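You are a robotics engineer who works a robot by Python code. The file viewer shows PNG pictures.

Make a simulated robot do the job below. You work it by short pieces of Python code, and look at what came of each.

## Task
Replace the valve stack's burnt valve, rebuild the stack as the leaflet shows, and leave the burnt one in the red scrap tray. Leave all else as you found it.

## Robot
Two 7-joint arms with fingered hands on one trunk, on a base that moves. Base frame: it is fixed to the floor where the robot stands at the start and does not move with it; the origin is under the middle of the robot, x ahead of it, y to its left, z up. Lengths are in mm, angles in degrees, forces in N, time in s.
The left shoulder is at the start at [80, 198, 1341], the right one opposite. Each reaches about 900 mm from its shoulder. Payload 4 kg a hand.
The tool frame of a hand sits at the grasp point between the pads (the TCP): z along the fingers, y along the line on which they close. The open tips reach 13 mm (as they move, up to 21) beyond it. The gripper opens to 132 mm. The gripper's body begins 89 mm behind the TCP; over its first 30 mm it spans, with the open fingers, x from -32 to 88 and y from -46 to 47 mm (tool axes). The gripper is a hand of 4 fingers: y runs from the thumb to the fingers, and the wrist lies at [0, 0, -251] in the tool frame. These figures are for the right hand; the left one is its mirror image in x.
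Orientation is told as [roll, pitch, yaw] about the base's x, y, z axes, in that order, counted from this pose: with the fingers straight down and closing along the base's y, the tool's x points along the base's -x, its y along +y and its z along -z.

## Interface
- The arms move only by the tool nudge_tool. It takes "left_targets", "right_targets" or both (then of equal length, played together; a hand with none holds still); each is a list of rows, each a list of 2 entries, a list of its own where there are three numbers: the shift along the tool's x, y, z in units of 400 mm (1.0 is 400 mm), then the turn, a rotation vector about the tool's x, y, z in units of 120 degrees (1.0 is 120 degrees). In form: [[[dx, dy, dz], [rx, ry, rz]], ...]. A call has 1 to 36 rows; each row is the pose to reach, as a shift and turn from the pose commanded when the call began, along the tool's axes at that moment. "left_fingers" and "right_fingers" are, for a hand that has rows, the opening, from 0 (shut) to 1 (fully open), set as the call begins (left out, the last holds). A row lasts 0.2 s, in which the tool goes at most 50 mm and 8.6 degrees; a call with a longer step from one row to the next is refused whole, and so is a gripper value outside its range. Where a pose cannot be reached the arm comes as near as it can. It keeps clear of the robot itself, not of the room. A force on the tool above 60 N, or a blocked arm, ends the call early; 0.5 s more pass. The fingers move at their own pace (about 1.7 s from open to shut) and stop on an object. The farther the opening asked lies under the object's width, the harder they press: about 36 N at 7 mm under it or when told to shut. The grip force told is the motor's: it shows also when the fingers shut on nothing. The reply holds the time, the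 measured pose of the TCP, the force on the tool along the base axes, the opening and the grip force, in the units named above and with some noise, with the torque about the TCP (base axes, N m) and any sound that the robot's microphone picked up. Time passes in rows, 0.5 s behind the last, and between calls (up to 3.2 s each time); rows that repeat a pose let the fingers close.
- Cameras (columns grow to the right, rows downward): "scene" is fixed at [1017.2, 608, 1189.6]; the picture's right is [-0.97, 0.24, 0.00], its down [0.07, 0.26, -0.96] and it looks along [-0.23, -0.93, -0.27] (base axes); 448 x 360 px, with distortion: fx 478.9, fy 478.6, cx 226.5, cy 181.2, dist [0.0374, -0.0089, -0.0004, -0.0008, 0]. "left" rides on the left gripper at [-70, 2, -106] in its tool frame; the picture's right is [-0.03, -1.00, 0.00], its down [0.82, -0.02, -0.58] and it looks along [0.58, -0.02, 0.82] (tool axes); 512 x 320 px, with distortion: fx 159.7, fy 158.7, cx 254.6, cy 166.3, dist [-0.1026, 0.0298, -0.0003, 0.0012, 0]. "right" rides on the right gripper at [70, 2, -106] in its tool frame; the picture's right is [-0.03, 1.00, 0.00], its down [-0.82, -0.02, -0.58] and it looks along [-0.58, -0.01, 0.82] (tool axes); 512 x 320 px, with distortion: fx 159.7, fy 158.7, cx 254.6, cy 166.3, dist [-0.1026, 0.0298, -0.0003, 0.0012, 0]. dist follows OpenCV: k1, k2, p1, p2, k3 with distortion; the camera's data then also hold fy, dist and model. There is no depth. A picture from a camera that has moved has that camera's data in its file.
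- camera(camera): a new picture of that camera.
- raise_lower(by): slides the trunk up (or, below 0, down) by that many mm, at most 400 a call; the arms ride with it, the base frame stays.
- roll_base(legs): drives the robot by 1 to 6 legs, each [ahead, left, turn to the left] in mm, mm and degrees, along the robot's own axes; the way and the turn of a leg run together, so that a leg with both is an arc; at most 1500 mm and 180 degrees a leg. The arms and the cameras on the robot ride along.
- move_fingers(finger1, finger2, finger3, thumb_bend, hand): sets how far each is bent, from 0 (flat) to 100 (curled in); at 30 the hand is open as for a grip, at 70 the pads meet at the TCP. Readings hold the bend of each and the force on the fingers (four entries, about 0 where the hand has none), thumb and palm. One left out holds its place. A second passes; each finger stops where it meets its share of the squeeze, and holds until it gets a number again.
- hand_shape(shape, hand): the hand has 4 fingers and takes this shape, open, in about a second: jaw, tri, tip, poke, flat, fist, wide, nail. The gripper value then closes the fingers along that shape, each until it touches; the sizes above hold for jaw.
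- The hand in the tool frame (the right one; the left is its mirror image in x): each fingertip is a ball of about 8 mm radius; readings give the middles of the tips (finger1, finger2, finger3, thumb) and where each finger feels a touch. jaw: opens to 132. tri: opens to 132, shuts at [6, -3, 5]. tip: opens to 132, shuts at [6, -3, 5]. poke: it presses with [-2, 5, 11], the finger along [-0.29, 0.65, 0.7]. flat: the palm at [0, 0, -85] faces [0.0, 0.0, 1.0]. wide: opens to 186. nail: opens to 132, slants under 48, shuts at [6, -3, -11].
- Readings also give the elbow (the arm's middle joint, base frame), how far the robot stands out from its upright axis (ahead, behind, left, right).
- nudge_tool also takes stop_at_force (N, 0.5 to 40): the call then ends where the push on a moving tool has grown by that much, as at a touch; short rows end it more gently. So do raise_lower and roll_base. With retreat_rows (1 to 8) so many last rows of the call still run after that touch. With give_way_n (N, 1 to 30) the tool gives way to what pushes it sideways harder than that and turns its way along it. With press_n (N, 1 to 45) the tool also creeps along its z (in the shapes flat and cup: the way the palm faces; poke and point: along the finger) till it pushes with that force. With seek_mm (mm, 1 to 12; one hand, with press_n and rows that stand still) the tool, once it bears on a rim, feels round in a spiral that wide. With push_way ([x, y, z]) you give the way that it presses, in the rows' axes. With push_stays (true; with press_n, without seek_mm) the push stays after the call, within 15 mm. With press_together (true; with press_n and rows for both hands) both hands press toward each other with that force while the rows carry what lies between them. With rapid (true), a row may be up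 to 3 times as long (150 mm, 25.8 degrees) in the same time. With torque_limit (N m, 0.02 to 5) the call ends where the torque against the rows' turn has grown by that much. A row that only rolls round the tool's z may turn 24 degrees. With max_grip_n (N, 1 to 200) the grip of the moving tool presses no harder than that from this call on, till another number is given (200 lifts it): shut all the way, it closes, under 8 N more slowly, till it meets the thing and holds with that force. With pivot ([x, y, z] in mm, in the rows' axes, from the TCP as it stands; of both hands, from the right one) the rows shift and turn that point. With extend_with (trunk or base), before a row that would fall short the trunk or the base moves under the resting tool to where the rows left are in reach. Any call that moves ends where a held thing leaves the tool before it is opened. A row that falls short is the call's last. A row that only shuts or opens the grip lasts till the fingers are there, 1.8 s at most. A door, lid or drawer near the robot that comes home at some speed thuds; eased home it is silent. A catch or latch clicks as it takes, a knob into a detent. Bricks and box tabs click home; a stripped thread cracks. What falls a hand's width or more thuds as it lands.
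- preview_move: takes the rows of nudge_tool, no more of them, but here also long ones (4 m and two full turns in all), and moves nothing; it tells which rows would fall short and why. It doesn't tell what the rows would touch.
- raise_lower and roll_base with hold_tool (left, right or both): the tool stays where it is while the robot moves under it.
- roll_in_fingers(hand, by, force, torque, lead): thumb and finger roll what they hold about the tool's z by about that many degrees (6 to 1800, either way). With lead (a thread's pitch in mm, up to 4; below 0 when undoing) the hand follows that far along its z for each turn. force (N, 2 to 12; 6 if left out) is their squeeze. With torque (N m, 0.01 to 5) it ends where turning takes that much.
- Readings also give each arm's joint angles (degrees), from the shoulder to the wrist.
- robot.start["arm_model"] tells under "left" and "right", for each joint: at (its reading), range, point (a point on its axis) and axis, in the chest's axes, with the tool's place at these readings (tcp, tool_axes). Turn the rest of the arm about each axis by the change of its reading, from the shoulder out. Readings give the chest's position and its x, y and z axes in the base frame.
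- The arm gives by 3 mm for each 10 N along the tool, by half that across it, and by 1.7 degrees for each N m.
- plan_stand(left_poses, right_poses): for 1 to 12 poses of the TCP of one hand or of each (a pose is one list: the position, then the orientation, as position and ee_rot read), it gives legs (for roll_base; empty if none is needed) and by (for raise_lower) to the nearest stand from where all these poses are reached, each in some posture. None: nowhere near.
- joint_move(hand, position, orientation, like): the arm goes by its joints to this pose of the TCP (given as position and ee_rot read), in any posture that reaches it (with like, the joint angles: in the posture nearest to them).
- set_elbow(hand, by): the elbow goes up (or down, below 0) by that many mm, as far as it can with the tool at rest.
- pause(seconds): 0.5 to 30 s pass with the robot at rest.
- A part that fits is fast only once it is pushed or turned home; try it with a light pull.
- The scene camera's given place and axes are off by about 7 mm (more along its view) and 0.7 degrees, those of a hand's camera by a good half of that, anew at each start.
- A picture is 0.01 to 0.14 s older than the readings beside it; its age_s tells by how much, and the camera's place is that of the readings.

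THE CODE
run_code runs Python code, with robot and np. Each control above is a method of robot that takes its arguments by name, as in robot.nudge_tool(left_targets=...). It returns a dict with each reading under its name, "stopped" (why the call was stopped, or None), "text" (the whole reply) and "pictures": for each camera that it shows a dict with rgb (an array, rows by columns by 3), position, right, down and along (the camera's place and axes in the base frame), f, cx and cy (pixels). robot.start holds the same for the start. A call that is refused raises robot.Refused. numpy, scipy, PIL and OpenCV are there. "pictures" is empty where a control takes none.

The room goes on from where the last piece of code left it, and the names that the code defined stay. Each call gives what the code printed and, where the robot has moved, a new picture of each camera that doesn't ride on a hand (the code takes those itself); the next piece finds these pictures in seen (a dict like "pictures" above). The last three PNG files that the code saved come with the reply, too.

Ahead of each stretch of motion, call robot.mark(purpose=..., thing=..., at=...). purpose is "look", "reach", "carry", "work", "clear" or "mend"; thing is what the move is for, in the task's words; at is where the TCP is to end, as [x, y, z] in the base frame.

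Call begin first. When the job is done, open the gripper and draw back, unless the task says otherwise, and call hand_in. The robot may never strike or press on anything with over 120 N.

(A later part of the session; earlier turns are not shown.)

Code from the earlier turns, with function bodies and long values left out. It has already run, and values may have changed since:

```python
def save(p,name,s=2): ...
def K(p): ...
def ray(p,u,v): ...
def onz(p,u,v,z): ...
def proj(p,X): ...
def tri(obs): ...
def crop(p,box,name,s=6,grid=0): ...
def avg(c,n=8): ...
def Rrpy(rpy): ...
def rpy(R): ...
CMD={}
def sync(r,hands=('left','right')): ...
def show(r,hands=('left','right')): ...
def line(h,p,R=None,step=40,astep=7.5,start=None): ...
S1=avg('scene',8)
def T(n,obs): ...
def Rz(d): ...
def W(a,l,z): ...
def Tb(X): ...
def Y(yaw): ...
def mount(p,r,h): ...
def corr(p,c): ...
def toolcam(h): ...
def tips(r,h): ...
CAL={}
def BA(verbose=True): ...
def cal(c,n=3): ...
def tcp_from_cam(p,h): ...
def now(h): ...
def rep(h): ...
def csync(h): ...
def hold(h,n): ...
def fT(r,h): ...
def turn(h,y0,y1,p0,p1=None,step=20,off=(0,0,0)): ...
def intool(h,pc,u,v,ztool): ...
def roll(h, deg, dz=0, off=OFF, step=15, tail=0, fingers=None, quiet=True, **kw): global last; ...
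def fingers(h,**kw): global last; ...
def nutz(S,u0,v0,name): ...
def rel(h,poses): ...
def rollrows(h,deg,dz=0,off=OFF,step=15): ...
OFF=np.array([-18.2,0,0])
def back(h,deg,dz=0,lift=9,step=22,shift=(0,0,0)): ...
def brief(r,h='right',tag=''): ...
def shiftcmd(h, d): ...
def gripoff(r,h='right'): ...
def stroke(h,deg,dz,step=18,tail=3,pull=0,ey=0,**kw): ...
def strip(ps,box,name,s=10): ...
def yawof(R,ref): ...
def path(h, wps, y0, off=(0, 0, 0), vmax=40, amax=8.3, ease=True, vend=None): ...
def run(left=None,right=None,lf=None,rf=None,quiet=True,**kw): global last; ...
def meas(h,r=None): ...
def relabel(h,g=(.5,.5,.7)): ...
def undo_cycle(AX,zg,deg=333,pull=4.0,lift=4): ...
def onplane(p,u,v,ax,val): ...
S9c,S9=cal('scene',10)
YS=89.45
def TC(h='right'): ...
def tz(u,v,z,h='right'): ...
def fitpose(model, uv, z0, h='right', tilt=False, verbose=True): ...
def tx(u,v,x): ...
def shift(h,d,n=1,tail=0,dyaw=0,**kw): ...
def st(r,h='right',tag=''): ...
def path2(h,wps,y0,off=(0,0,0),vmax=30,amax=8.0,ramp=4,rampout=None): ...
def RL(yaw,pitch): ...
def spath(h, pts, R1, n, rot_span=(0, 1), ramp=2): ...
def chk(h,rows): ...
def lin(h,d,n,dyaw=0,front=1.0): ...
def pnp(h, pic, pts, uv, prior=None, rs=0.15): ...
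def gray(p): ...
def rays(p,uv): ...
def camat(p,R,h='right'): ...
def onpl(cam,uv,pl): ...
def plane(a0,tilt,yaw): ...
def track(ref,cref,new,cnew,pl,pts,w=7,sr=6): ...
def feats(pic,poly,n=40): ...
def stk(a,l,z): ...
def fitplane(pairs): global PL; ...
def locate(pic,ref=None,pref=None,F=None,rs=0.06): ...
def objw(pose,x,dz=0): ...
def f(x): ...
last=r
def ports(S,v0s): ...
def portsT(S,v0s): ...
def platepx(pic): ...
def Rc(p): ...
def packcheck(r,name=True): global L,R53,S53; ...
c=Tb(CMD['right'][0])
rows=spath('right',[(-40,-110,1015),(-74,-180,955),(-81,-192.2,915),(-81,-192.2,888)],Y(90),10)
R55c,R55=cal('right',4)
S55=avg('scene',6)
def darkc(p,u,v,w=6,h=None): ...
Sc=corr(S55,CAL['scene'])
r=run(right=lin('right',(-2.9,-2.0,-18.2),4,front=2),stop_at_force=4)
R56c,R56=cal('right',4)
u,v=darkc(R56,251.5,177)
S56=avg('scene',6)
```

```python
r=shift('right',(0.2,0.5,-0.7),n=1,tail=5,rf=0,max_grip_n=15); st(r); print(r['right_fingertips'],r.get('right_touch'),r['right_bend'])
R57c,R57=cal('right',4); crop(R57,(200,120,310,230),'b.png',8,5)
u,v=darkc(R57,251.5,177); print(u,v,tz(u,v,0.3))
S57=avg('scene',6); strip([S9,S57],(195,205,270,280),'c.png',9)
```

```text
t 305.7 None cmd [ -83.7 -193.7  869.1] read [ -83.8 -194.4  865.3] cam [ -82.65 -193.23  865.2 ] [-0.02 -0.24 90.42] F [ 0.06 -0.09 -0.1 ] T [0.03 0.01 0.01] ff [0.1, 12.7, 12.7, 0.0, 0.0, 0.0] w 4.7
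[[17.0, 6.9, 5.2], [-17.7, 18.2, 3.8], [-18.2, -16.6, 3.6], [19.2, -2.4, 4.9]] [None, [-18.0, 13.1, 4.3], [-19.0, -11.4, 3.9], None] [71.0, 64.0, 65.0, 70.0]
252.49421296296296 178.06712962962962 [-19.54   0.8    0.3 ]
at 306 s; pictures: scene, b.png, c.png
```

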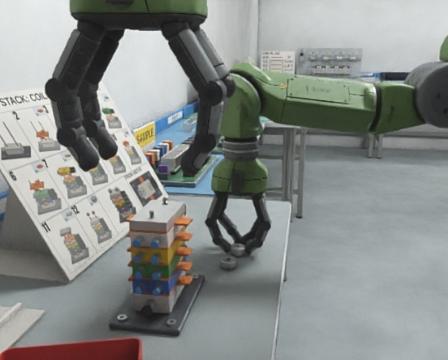

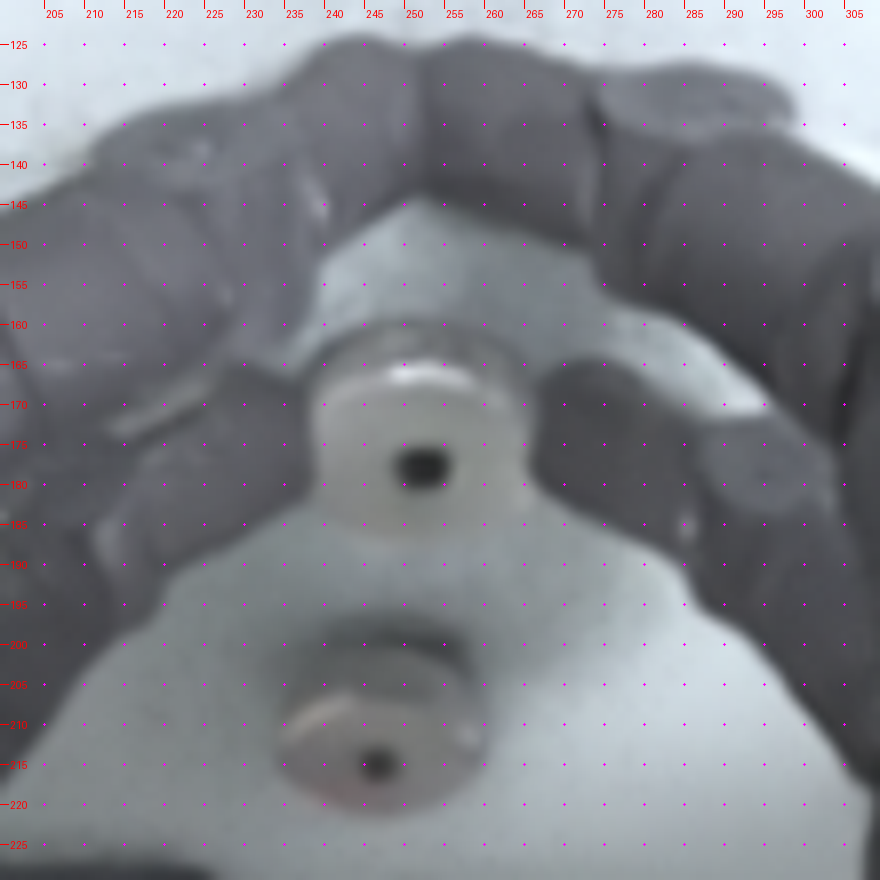

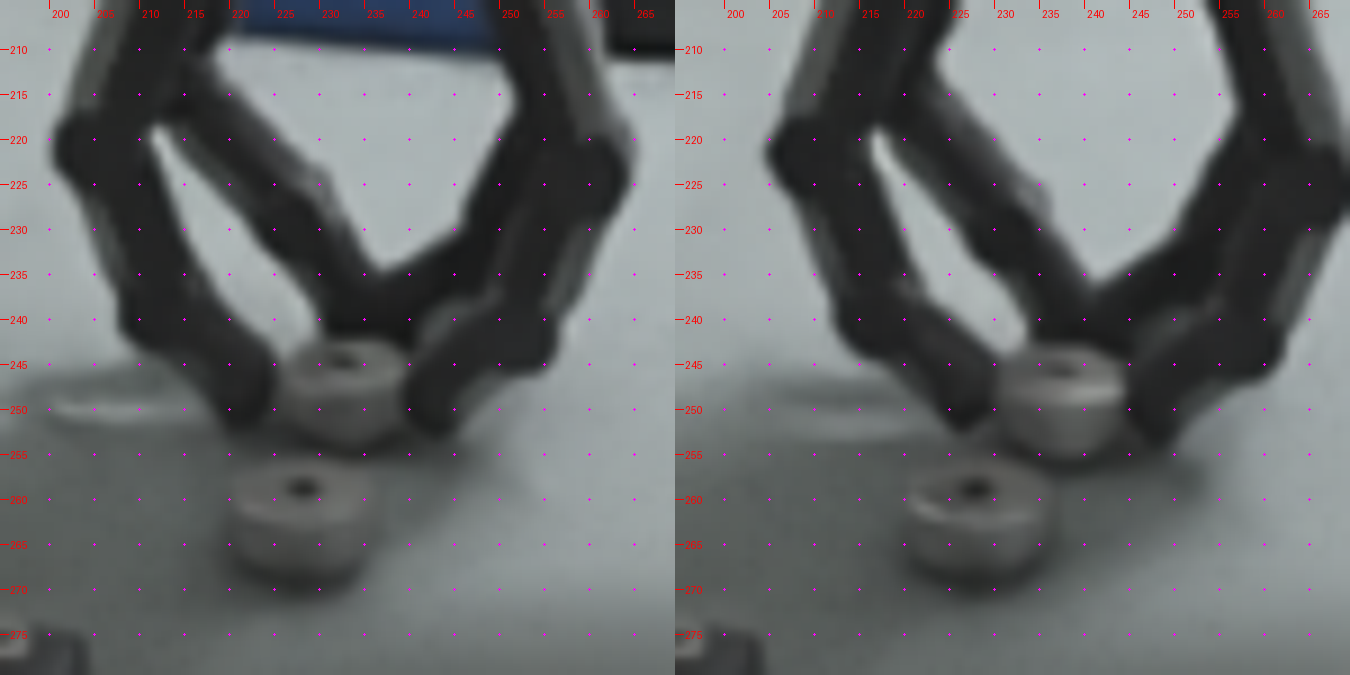

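```python
NO=np.array([-19.3,0.8,0.0])
robot.mark(purpose='carry',thing='thumb nut',at=W(-1,4.7,1002).tolist())
c=Tb(CMD['right'][0]+CMD['right'][1]@NO)
rows=path2('right',[(c[0],c[1],905,90),(-66,-135,1000,90),(-30,-45,1036,90),(-2.2,20,1034,90),(-2.2,24,1019,90)],90,off=NO,vmax=36,ramp=2,rampout=3)
print(len(rows),chk('right',rows)); print(np.array([Tb(p) for p,R in rows]).round())
r=run(right=rows); st(r); print(r.get('right_touch'))
R58c,R58=cal('right',6); crop(R58,(200,110,310,220),'b.png',8,5)
u,v=darkc(R58,252,178); print(u,v,tz(u,v,0.0))
P58=locate(R58); print(Tb(P58[0]),rpy(P58[1]),P58[2:],'nut',Tb(P58[0]+P58[1]@tz(u,v,0.0)))
S58=avg('scene',10); crop(S58,(125,170,195,230),'c.png',14,5)
```

```text
12 (np.float64(35.2), np.float64(0.0))
[[ -84. -194.  881.]
 [ -84. -194.  904.]
 [ -81. -188.  939.]
 [ -75. -175.  971.]
 [ -66. -156.  999.]
 [ -55. -128. 1018.]
 [ -43.  -98. 1030.]
 [ -30.  -66. 1036.]
 [ -15.  -34. 1036.]
 [  -4.   -9. 1035.]
 [  -1.    3. 1028.]
 [  -1.    5. 1019.]]
 t 309.2 None cmd [  -1.4    4.7 1019. ] read [  -0.64    4.07 1017.7 ] cam [  -1.14    3.39 1017.65] [-0.04 -0.12 90.33] F [ 0.48 -0.88 -1.2 ] T [ 0.01  0.01 -0.02] ff [0.0, 12.6, 12.6, 0.0, 0.0, 0.0] w 4.8
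[None, [-17.9, 13.3, 4.6], [-19.0, -12.0, 4.2], None]
252.60698027314112 178.21927162367223 [-19.46   0.9    0.  ]
[  -2.04    3.69 1017.8 ] [-0.01 -0.15 67.18] (37, 0.09116254124005246) nut [  -3.     23.15 1017.85]
at 309 s; pictures: scene, b.png, c.png
```

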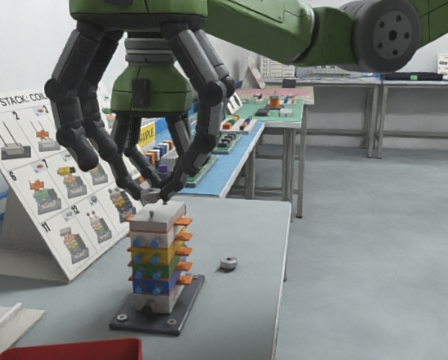

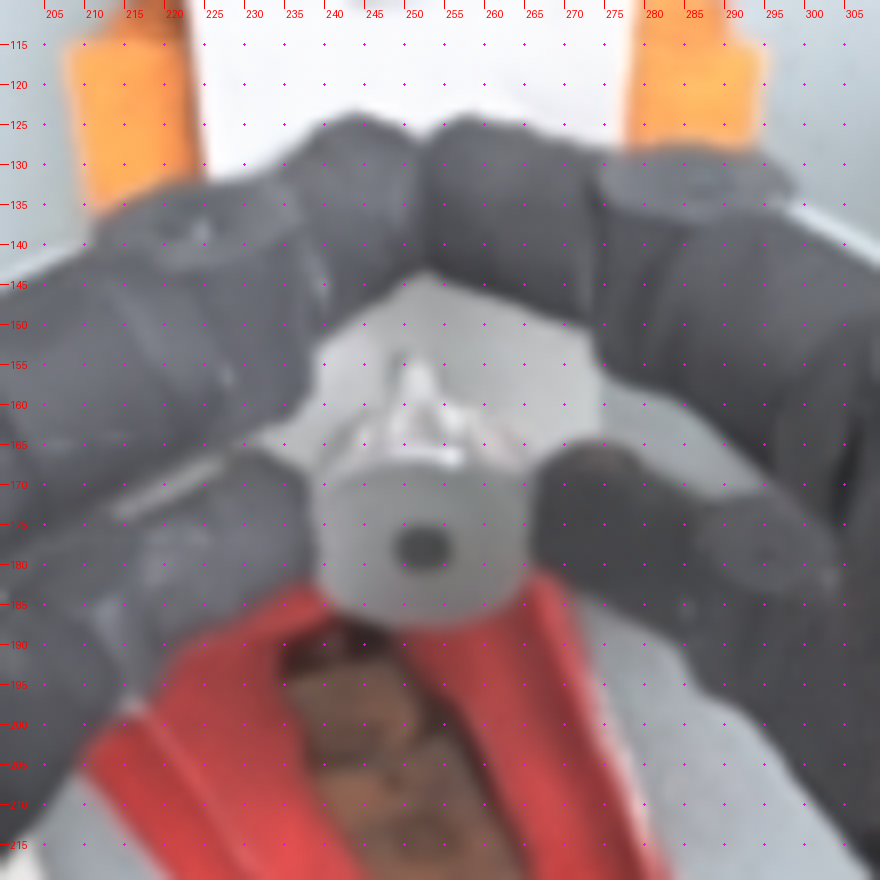

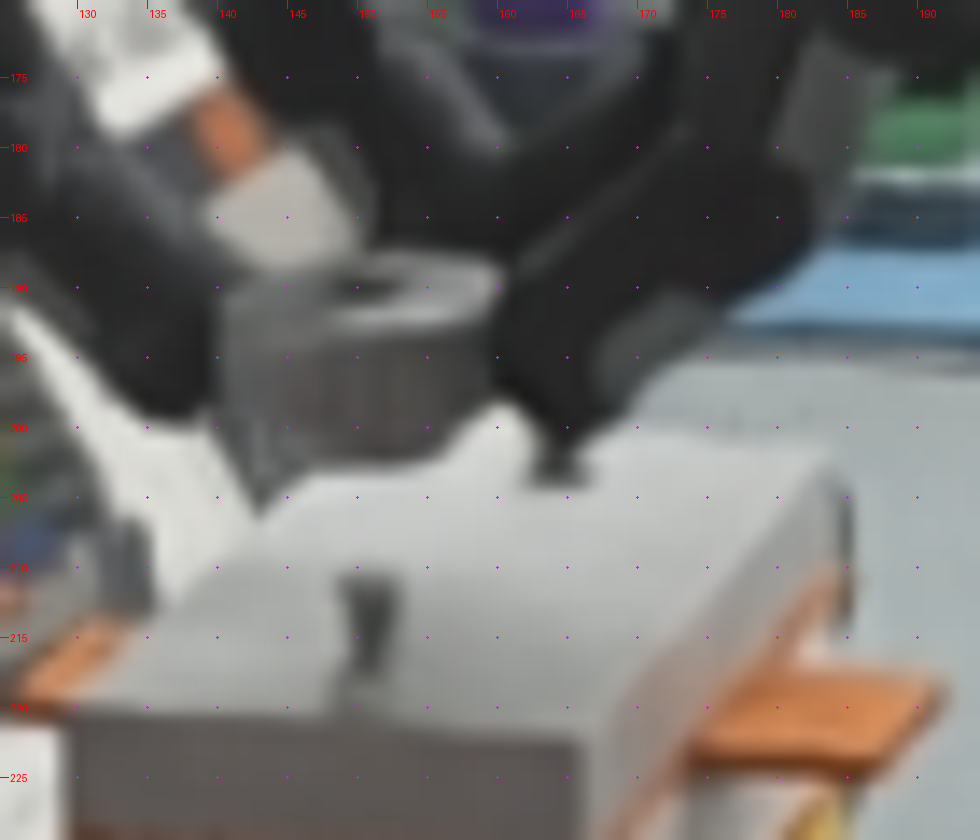

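```python
T=TC('right')
for z in (0,15.3,25,30,35.3): print(z,proj(T,np.array([[-19.46,0.9,z]])))
S58=avg('scene',20); Sc=corr(S58,CAL['scene'])
q=darkc(S58,150.5,190.2,4,1); print('hole',q, Tb(onplane(Sc,*q,1,23.15)) if False else onplane(Sc,*q,1,23.15))
q=darkc(S58,151,213,4,2); print('rod',q, onplane(Sc,*q,1,24))
q=darkc(S55,151,213,4,2); print('rod55',q, onplane(Sc,*q,1,24))
q=darkc(S1,151.2,206.3,4,1); print('seated',q, onplane(Sc,*q,1,24))
R58=avg('right',12); g=dict(R58); im=R58['rgb'].astype(float); g['rgb']=(255*np.clip((im-90)/150,0,1)).astype(np.uint8); crop(g,(232,140,274,192),'b.png',18,5)
crop(R58,(190,40,320,150),'a.png',7,5)
```

```text
0 [[252.61 178.22]]
15.3 [[252.72 167.65]]
25 [[252.78 161.83]]
30 [[252.81 159.05]]
35.3 [[252.85 156.26]]
hole (150.3783783783784, 190.0) [  -1.35   23.15 1018.34]
rod (151.04795321637428, 213.55906432748537) [ -1.14  24.   987.93]
rod55 (151.3308383233533, 213.4745508982036) [ -1.51  24.   988.06]
seated (151.57988165680473, 206.38343195266273) [ -2.24  24.   997.41]
at 309 s; pictures: b.png, a.png
```

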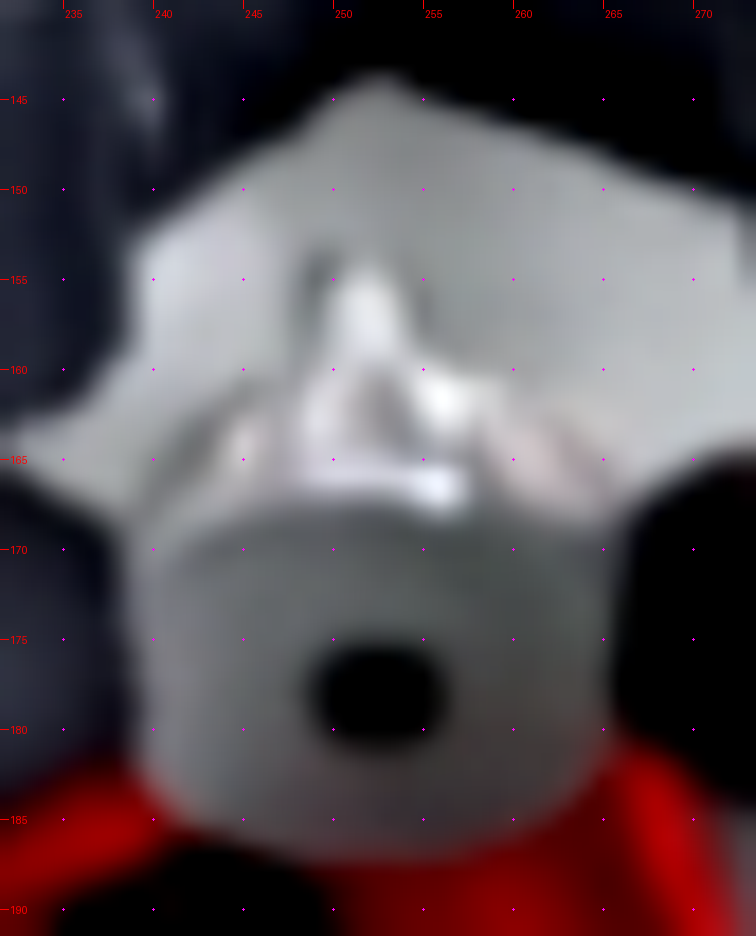

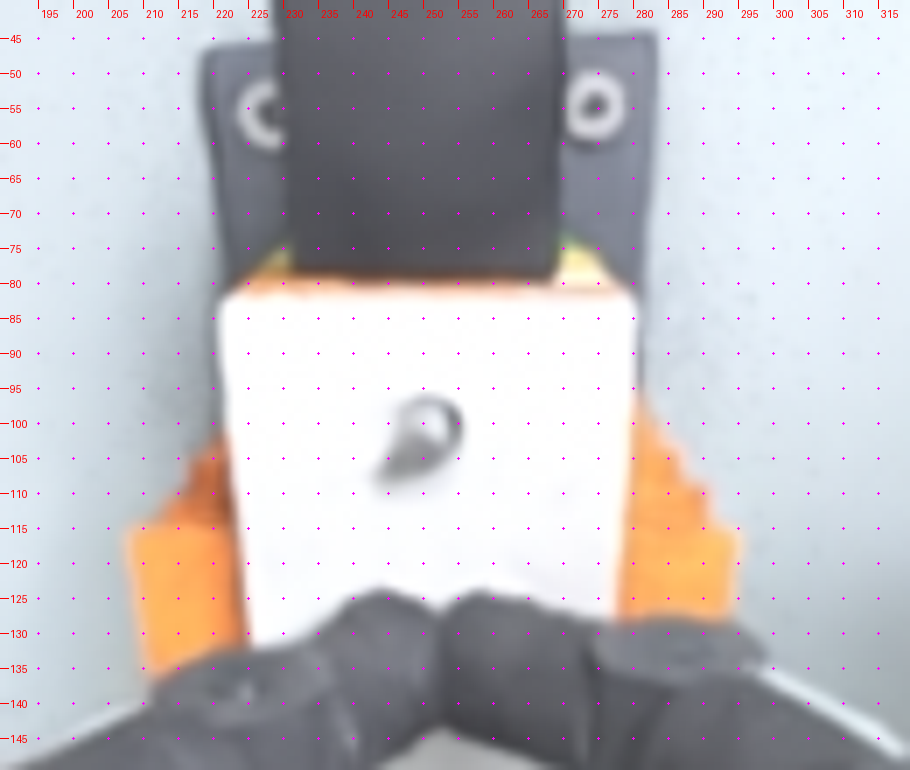

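```python
r=run(right=lin('right',(0.7,0.6,-18),8,front=4),stop_at_force=3); st(r); print(r.get('right_touch'))
R59c,R59=cal('right',4); crop(R59,(200,110,310,220),'b.png',7,5)
u,v=darkc(R59,252,178); print(u,v,tz(u,v,0.0))
P59=locate(R59); print(Tb(P59[0]),rpy(P59[1]),P59[2:],'nut',Tb(P59[0]+P59[1]@tz(u,v,0.0)))
S59=avg('scene',10); strip([S1,S59],(130,180,185,230),'c.png',14)
```

```text
t 311.4 stopped in row 8 (right hand): the force on the tool changed by as much as was asked; the commanded pose now lies on the row's line, as far along as the tool got cmd [  -0.7     5.3  1002.24] read [  -0.4     5.81 1002.6 ] cam [  -2.31    5.36 1001.93] [ 0.02 -0.19 90.37] F [ 1.8   0.87 -2.5 ] T [-0.03  0.03 -0.07] ff [0.1, 12.4, 13.1, 0.1, 0.0, 0.0] w 4.5
[None, [-18.8, 14.0, 4.1], [-19.5, -12.6, 4.9], None]
252.06846846846847 177.9963963963964 [-19.2    0.45   0.  ]
[  -1.53    4.26 1001.21] [ 0.05 -0.19 67.23] (33, 0.0817029957273993) nut [  -2.06   23.46 1001.27]
at 311 s; pictures: scene, b.png, c.png
```

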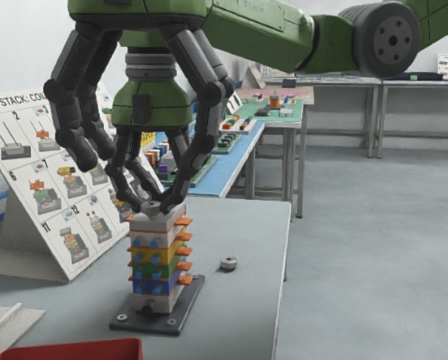

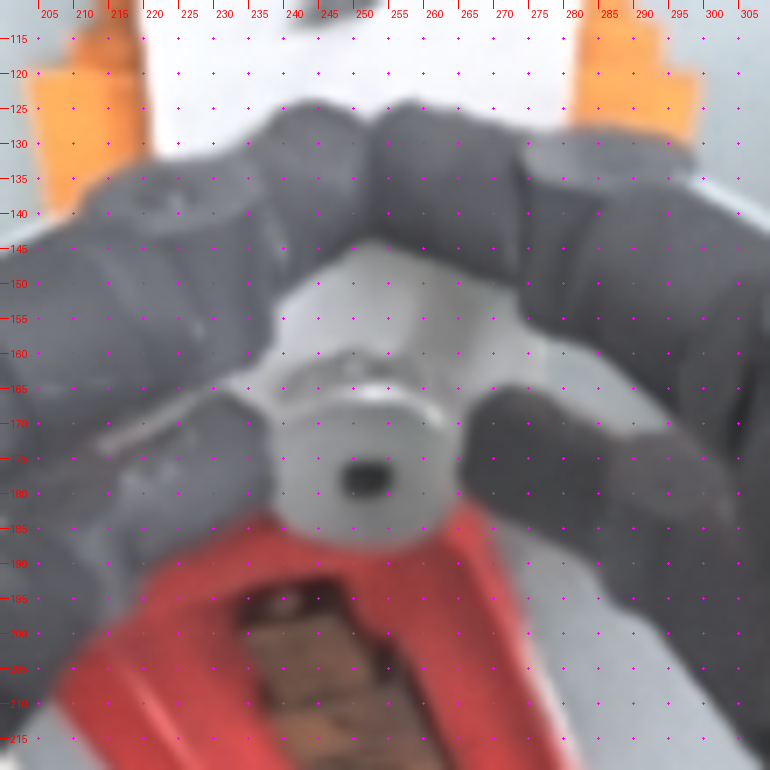

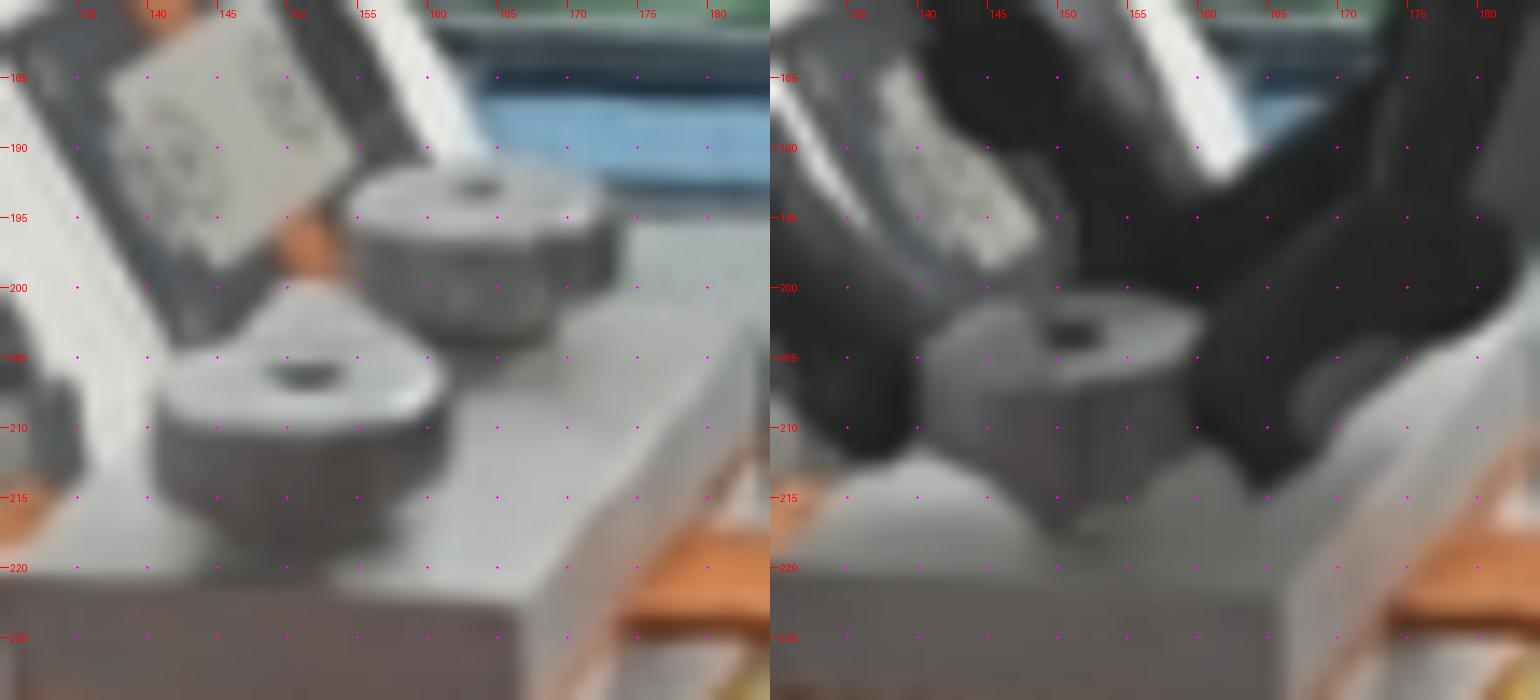

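```python
def turn(deg,dz,o,step=18,tail=3,push=0,pull=0,h='right',**kw):
    n=int(np.ceil(abs(deg)/step)); p0,R0_=CMD[h]; o=np.array(o,float); c=p0+R0_@o
    w=np.ones(n+2); w[0]=w[-1]=0.3; w[1]=w[-2]=0.7; ss=np.cumsum(w)/w.sum(); out=[]
    for i,s in enumerate(ss):
        R=R0_@Rz(-deg*s); out.append((c+np.array([0,0,dz*s-push*min(1,(i+1)/2)+pull*max(0,(i-len(ss)+4)/3)])-R@o,R))
    return run(**{h:out+[out[-1]]*tail},rapid=True,quiet=True,**kw)
def nutz(u,v,l,n=10,name=None):
    S=avg('scene',n); Sc=corr(S,CAL['scene']); q=darkc(S,u,v,4,1); q=darkc(S,*q,4,1)
    if name: strip([S1,S],(130,180,185,230),name,12)
    return np.round(q,2),onplane(Sc,*q,1,l)
robot.mark(purpose='work',thing='thumb nut on the left rod',at=W(-2,42,997.5).tolist())
print(nutz(151,203.4,24))
r=turn(-186,-0.52,(-19.2,0.45,0),step=14,push=1.0,torque_limit=0.5); brief(r)
print(nutz(151,203.8,24,name='c.png'))
R60c,R60=cal('right',4); crop(R60,(200,110,310,220),'b.png',7,5); print(darkc(R60,252,178))
```

```text
(array([150.98, 203.5 ]), array([  -1.63,   24.  , 1001.15]))
 t 315.3 None cmd [  -1.49   25.54 1000.72] meas [  -1.17   25.68 1002.43] yaw -96.1 F [-1.47  2.23 -3.34] T [0.08, -0.02, -0.02] ff [0.0, 11.7, 13.5, 0.0] touch [None, [-17.9, 13.0, 4.3], [-18.2, -12.5, 4.2], None] []
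(array([150.66, 204.19]), array([  -1.18,   24.  , 1000.23]))
(252.22480298631274, 177.1721277478225)
at 315 s; pictures: scene, c.png, b.png
```

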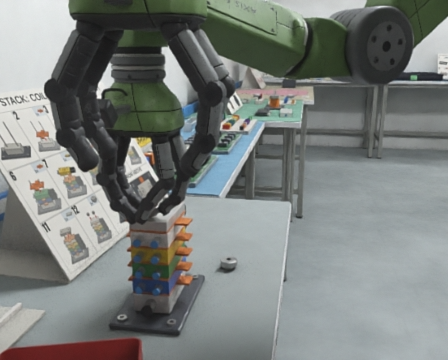

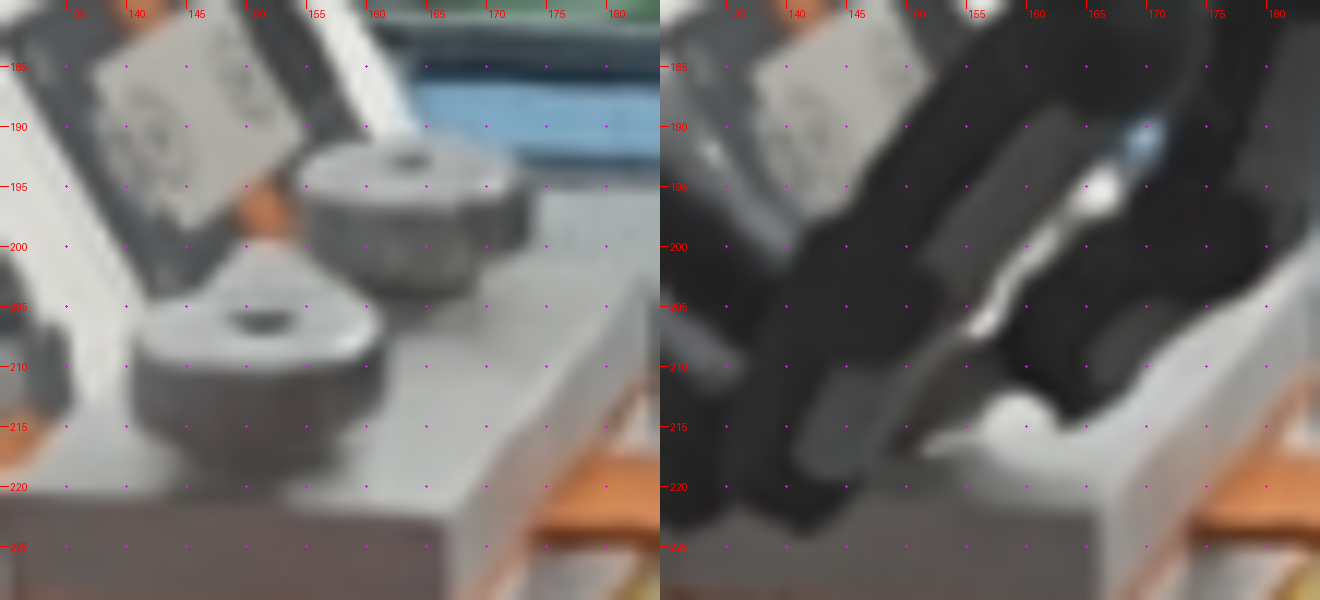

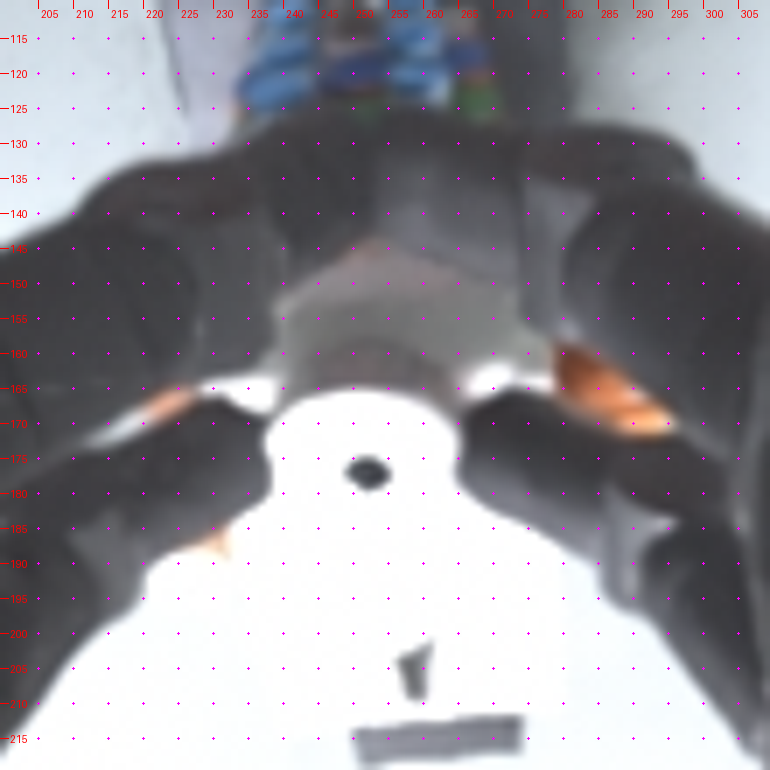

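```python
def regrip(AX,zg,deg,lift=4):
    h='right'; fingers(h,finger2=59,finger3=59)
    c=CMD[h][0]+CMD[h][1]@OFF; d=np.array([AX[0]-c[0],AX[1]-c[1],0])
    return back(h,deg,dz=zg-c[2],shift=d,lift=lift)
AXL=W(-1.2,23.4,0)
r=regrip(AXL,1000.6,329); brief(r,tag='back'); print(Tb(meas('right')))
R61c,R61=cal('right',4); crop(R61,(200,120,310,220),'b.png',7,5); u,v=darkc(R61,252,177); print(u,v,tz(u,v,0.3))
print(nutz(151,203.8,24,name='c.png'))
```

```text
back t 320.8 None cmd [  -1.2   23.4 1000.6] meas [  0.1   22.99 999.09] yaw -126.7 F [-0.44  0.79 -0.6 ] T [-0.02, -0.03, 0.04] ff [0.0, 0.1, 0.0, 0.0] touch None []
[ 10.93  38.1  999.54]
250.26997245179064 177.82093663911846 [-19.21  -1.08   0.3 ]
(array([150.88, 203.58]), array([  -1.49,   24.  , 1001.04]))
at 321 s; pictures: scene, b.png, c.png
```

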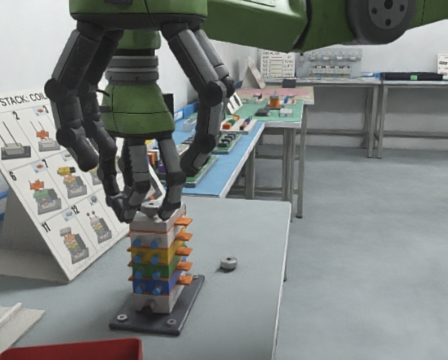

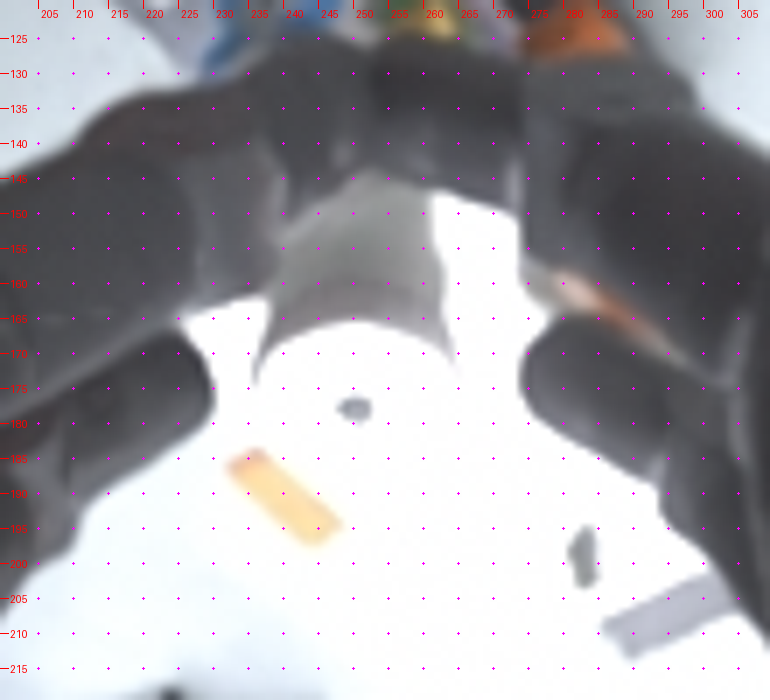

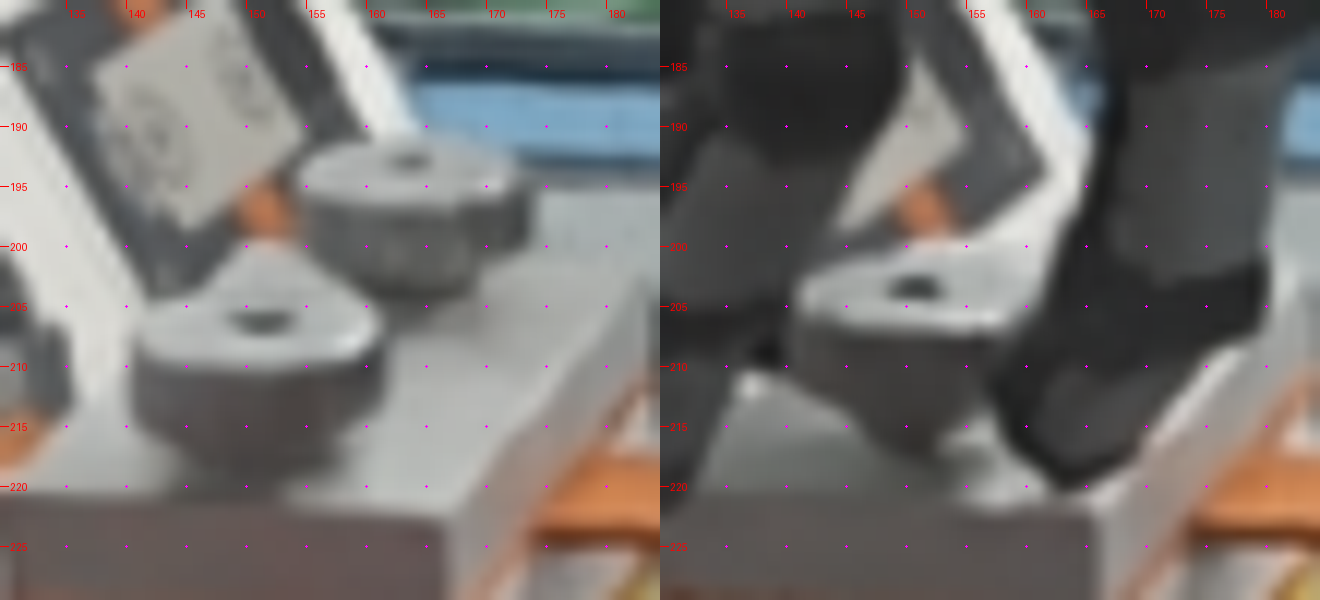

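```python
def down_stroke(deg,tl=0.45,step=18):
    Rr=avg('right',2); u,v=darkc(Rr,251.5,177.3); t=tz(u,v,0.0)
    r=fingers('right',finger2=75,finger3=75); ey=gripoff(r)
    print('hole',round(u,1),round(v,1),'ey',round(ey,1),'ff',r['right_finger forces'][1:3],r.get('right_touch'))
    r=turn(-deg,-deg/360,(-18.3,np.clip((ey+t[1])/2,-2.5,2.5)*0.7,0),step=step,torque_limit=tl); brief(r,tag='stroke')
    return r
r=down_stroke(329)
if not r['stopped']:
    r=regrip(W(-1.9,23.6,0),1000.2,329); brief(r,tag='back')
    R61c,R61=cal('right',2); crop(R61,(200,120,310,220),'b.png',7,5); u,v=darkc(R61,252,177); print(u,v,tz(u,v,0.3))
    print(nutz(151,204.3,24,name='c.png'))
```

```text
hole 250.3 177.9 ey -0.6 ff [3.4, 3.9] [None, [-18.4, 11.4, 3.9], [-18.6, -12.9, 4.1], None]
stroke t 326.6 None cmd [ -1.14  23.71 999.69] meas [  0.2   23.42 999.16] yaw -95.8 F [-0.65  1.97 -0.01] T [-0.01, 0.01, 0.01] ff [0.0, 3.7, 4.3, 0.1] touch [None, [-19.4, 12.4, 4.9], [-17.7, -13.6, 4.0], None] []
back t 331.4 None cmd [  -1.9   23.6 1000.2] meas [  -1.68   22.05 1001.09] yaw -126.3 F [-0.15 -0.93  0.2 ] T [0.02, 0.05, 0.03] ff [0.0, 0.0, 0.0, 0.0] touch None []
250.4467554076539 175.95008319467553 [-17.16  -0.83   0.3 ]
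(array([150.69, 204.06]), array([  -1.22,   24.  , 1000.4 ]))
at 331 s; pictures: scene, b.png, c.png
```

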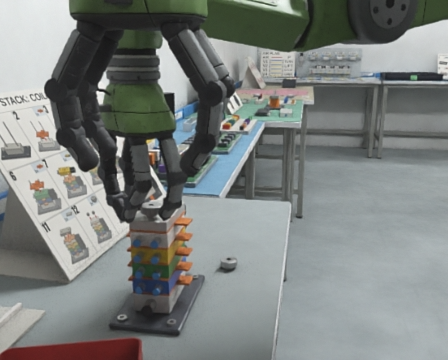

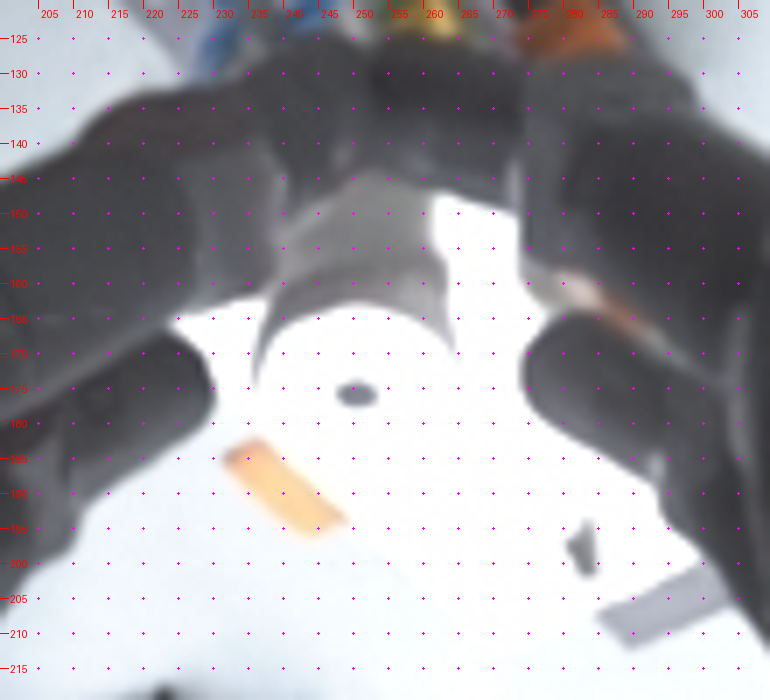

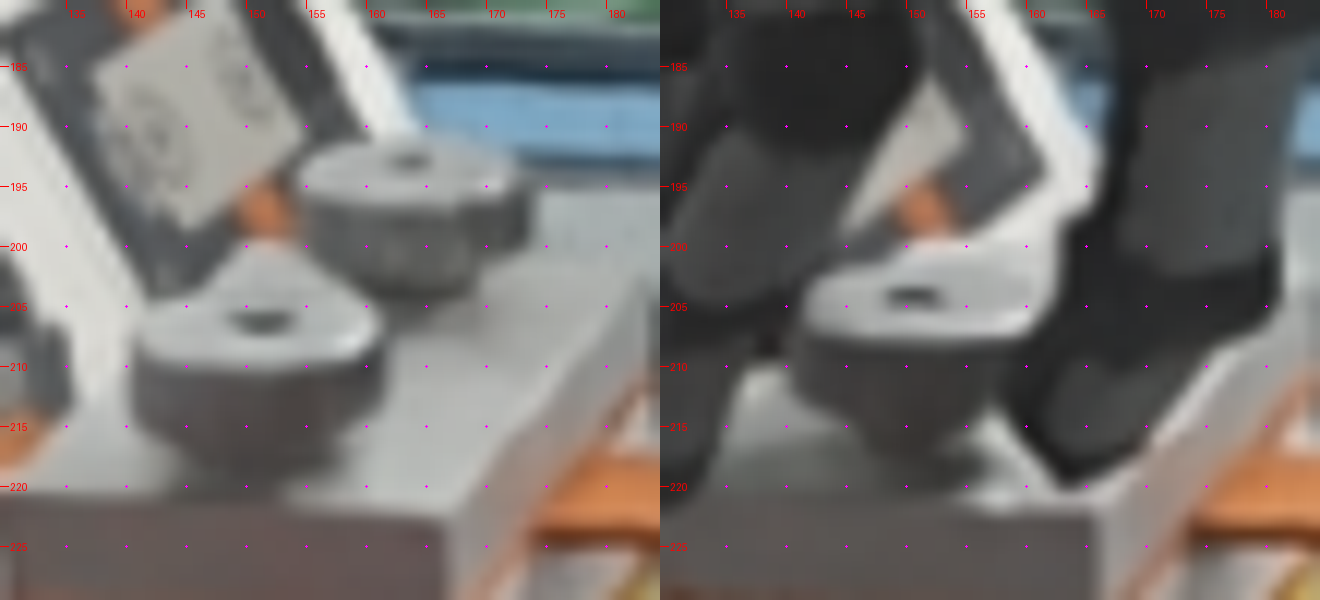

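```python
def down_stroke(deg,tl=0.45,step=18,**kw):
    Rr=avg('right',2); u,v=darkc(Rr,251.5,177.3); t=tz(u,v,0.0)
    r=fingers('right',finger2=75,finger3=75); ey=gripoff(r)
    print('hole',round(u,1),round(v,1),'ey',round(ey,1),'ff',r['right_finger forces'][1:3],r.get('right_touch'))
    r=turn(-deg,-deg/360,(-18.3,np.clip((ey+t[1])/2,-2.5,2.5)*0.7,0),step=step,torque_limit=tl,tail=2,**kw); brief(r,tag='stroke')
    return r
zg=998.8
for k in range(2):
    r=down_stroke(329,max_grip_n=40)
    if r['stopped']: break
    r=regrip(W(-1.9,24.0,0),zg,329); brief(r,tag='back'); zg-=0.9
    R61c,R61=cal('right',2); crop(R61,(200,120,310,220),'b.png',7,5); u,v=darkc(R61,252,177); print(u,v,tz(u,v,0.3))
    print(nutz(151,205,24,name='c.png'))
    if not (175.5<v<179.5 and 249<u<254): break
```

```text
hole 250.4 175.9 ey -0.9 ff [3.9, 4.0] [None, [-19.8, 11.5, 4.2], [-17.9, -13.1, 3.4], None]
stroke t 337.0 None cmd [ -1.83  23.92 999.29] meas [ -1.06  22.97 999.43] yaw -95.8 F [0.44 0.68 0.38] T [0.0, 0.02, 0.0] ff [0.0, 4.1, 4.7, 0.0] touch [None, [-17.7, 11.6, 4.0], [-17.3, -12.7, 3.7], None] []
back t 341.9 None cmd [ -1.9  24.  998.8] meas [ -1.14  22.25 996.73] yaw -126.4 F [ 0.41  0.06 -0.9 ] T [0.0, 0.02, -0.01] ff [0.0, 0.0, 0.0, 0.0] touch None []
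250.75908080059304 176.92438843587843 [-18.23  -0.62   0.3 ]
(array([150.99, 205.  ]), array([ -1.55,  24.  , 999.18]))
hole 250.8 176.9 ey -0.8 ff [9.6, 9.9] [None, [-17.1, 12.0, 4.3], [-17.2, -13.0, 5.1], None]
stroke t 347.6 None cmd [ -1.86  24.25 997.89] meas [ -1.2   21.54 997.42] yaw -95.9 F [ 1.04 -3.11  1.87] T [-0.08, -0.03, 0.05] ff [0.1, 12.5, 10.3, 0.1] touch [None, [-17.3, 14.4, 6.4], [-16.0, -12.2, 4.7], None] []
back t 352.7 None cmd [ -1.9  24.  997.9] meas [ -2.1   23.72 996.37] yaw -126.6 F [-0.01 -0.22  1.5 ] T [-0.07, 0.02, 0.01] ff [0.1, 2.1, 0.2, 0.0] touch [None, [-20.5, 25.0, 14.3], None, None] []
251.8093322606597 177.24939662107803 [-18.62   0.25   0.3 ]
(array([150.73, 205.88]), array([ -1.18,  24.  , 998.01]))
at 353 s; pictures: scene, b.png, c.png
```

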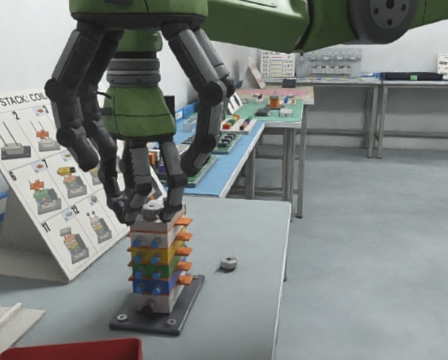

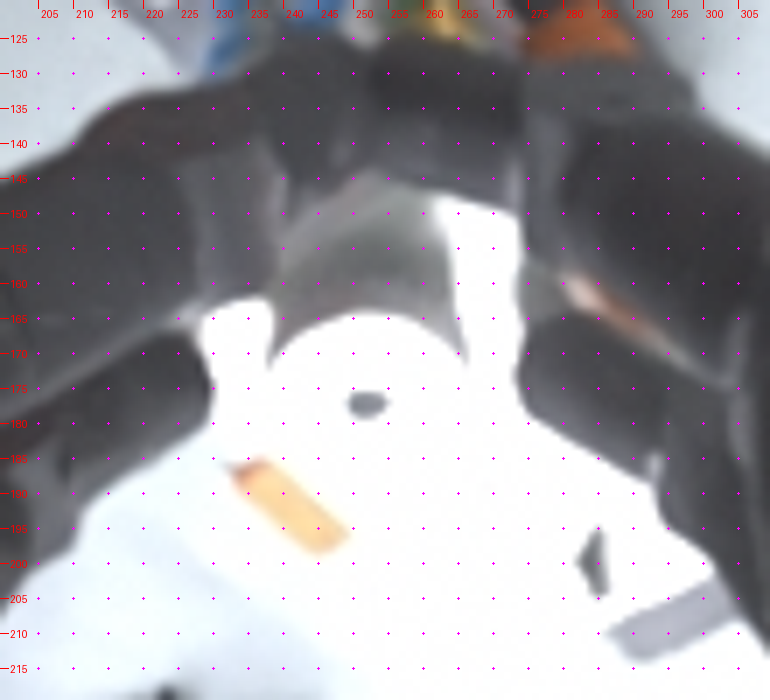

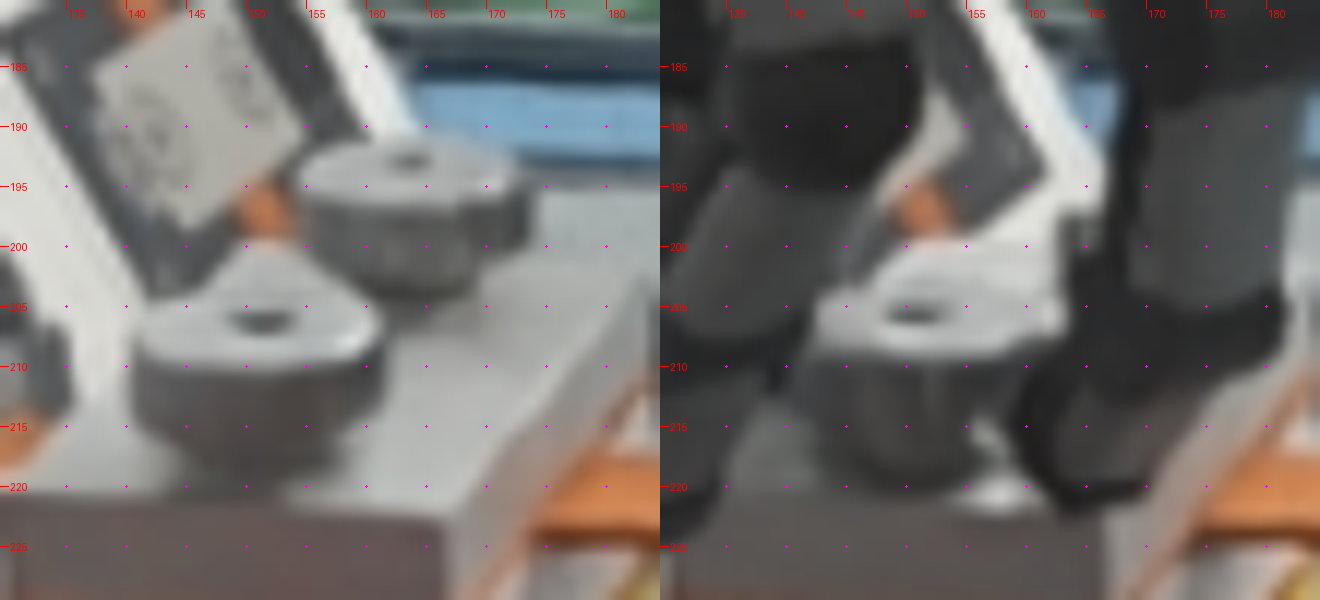

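```python
r=shift('right',(0,0,1.0),n=1)
r=down_stroke(329,tl=0.17,step=11)
print(r['text'][r['text'].find('right_position'):])
R61c,R61=cal('right',2); crop(R61,(200,120,310,220),'b.png',7,5); u,v=darkc(R61,252,177); print(u,v,tz(u,v,0.3))
print(nutz(151,206,24,name='c.png'))
```

```text
hole 252.2 176.9 ey 1.2 ff [9.6, 10.9] [None, [-17.0, 14.0, 4.8], [-16.6, -11.0, 5.1], None]
stroke t 361.2 None cmd [ -2.07  23.7  997.99] meas [ -2.46  25.4  996.89] yaw -95.8 F [-2.81  0.49  0.03] T [0.05, -0.02, 0.01] ff [0.0, 9.0, 11.7, 0.0] touch [None, [-18.4, 14.0, 5.2], [-18.1, -10.3, 3.6], None] []
right_position: [974.6, 52.6, 996.7]
right_ee_rot: [0.0, 0.2, -118.8]
right_contact_force: [-3.1, 1.7, -0.2]
right_mean force: [-2.39, 1.55, 0.03]
right_ft_torque: [0.05, -0.02, 0.01]
right_width: 0.1
right_finger_force: 10.3
right_shape: fingers
right_bend: [71.0, 63.0, 66.0, 70.0]
right_finger forces: [0.0, 9.0, 11.7, 0.0, 0.0, 0.0]
right_fingertips: [[17.0, 6.9, 5.2], [-17.4, 19.5, 3.8], [-18.1, -16.4, 3.9], [19.2, -2.4, 4.9]]
right_touch: [-, [-18.4, 14.0, 5.2], [-18.1, -10.3, 3.6], -]
right_joint angles: [-32.8, 34.1, 5.7, 68.4, 127.4, 138.5, 164.8]
right_elbow: [672.6, 7.2, 1187.7]
right joints allow a turn about the tool's z of: [0.0, -350.0]
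trunk travel left (down, up): [-842.0, -2.0]
robot x, y, heading: [457.1, 183.4, -24.2]
stands out: [587.0, 275.0, 321.0, 290.0]
chest position: [456.0, 185.0, 1431.3]
chest axes: [[0.9131, -0.4077, -0.0022], [0.4077, 0.9131, -0.0011], [0.0024, 0.0001, 1.0]]
253.32647462277092 177.98765432098764 [-19.47   1.51   0.3 ]
(array([149.5, 206. ]), array([  0.42,  24.  , 997.78]))
at 361 s; pictures: scene, b.png, c.png
```

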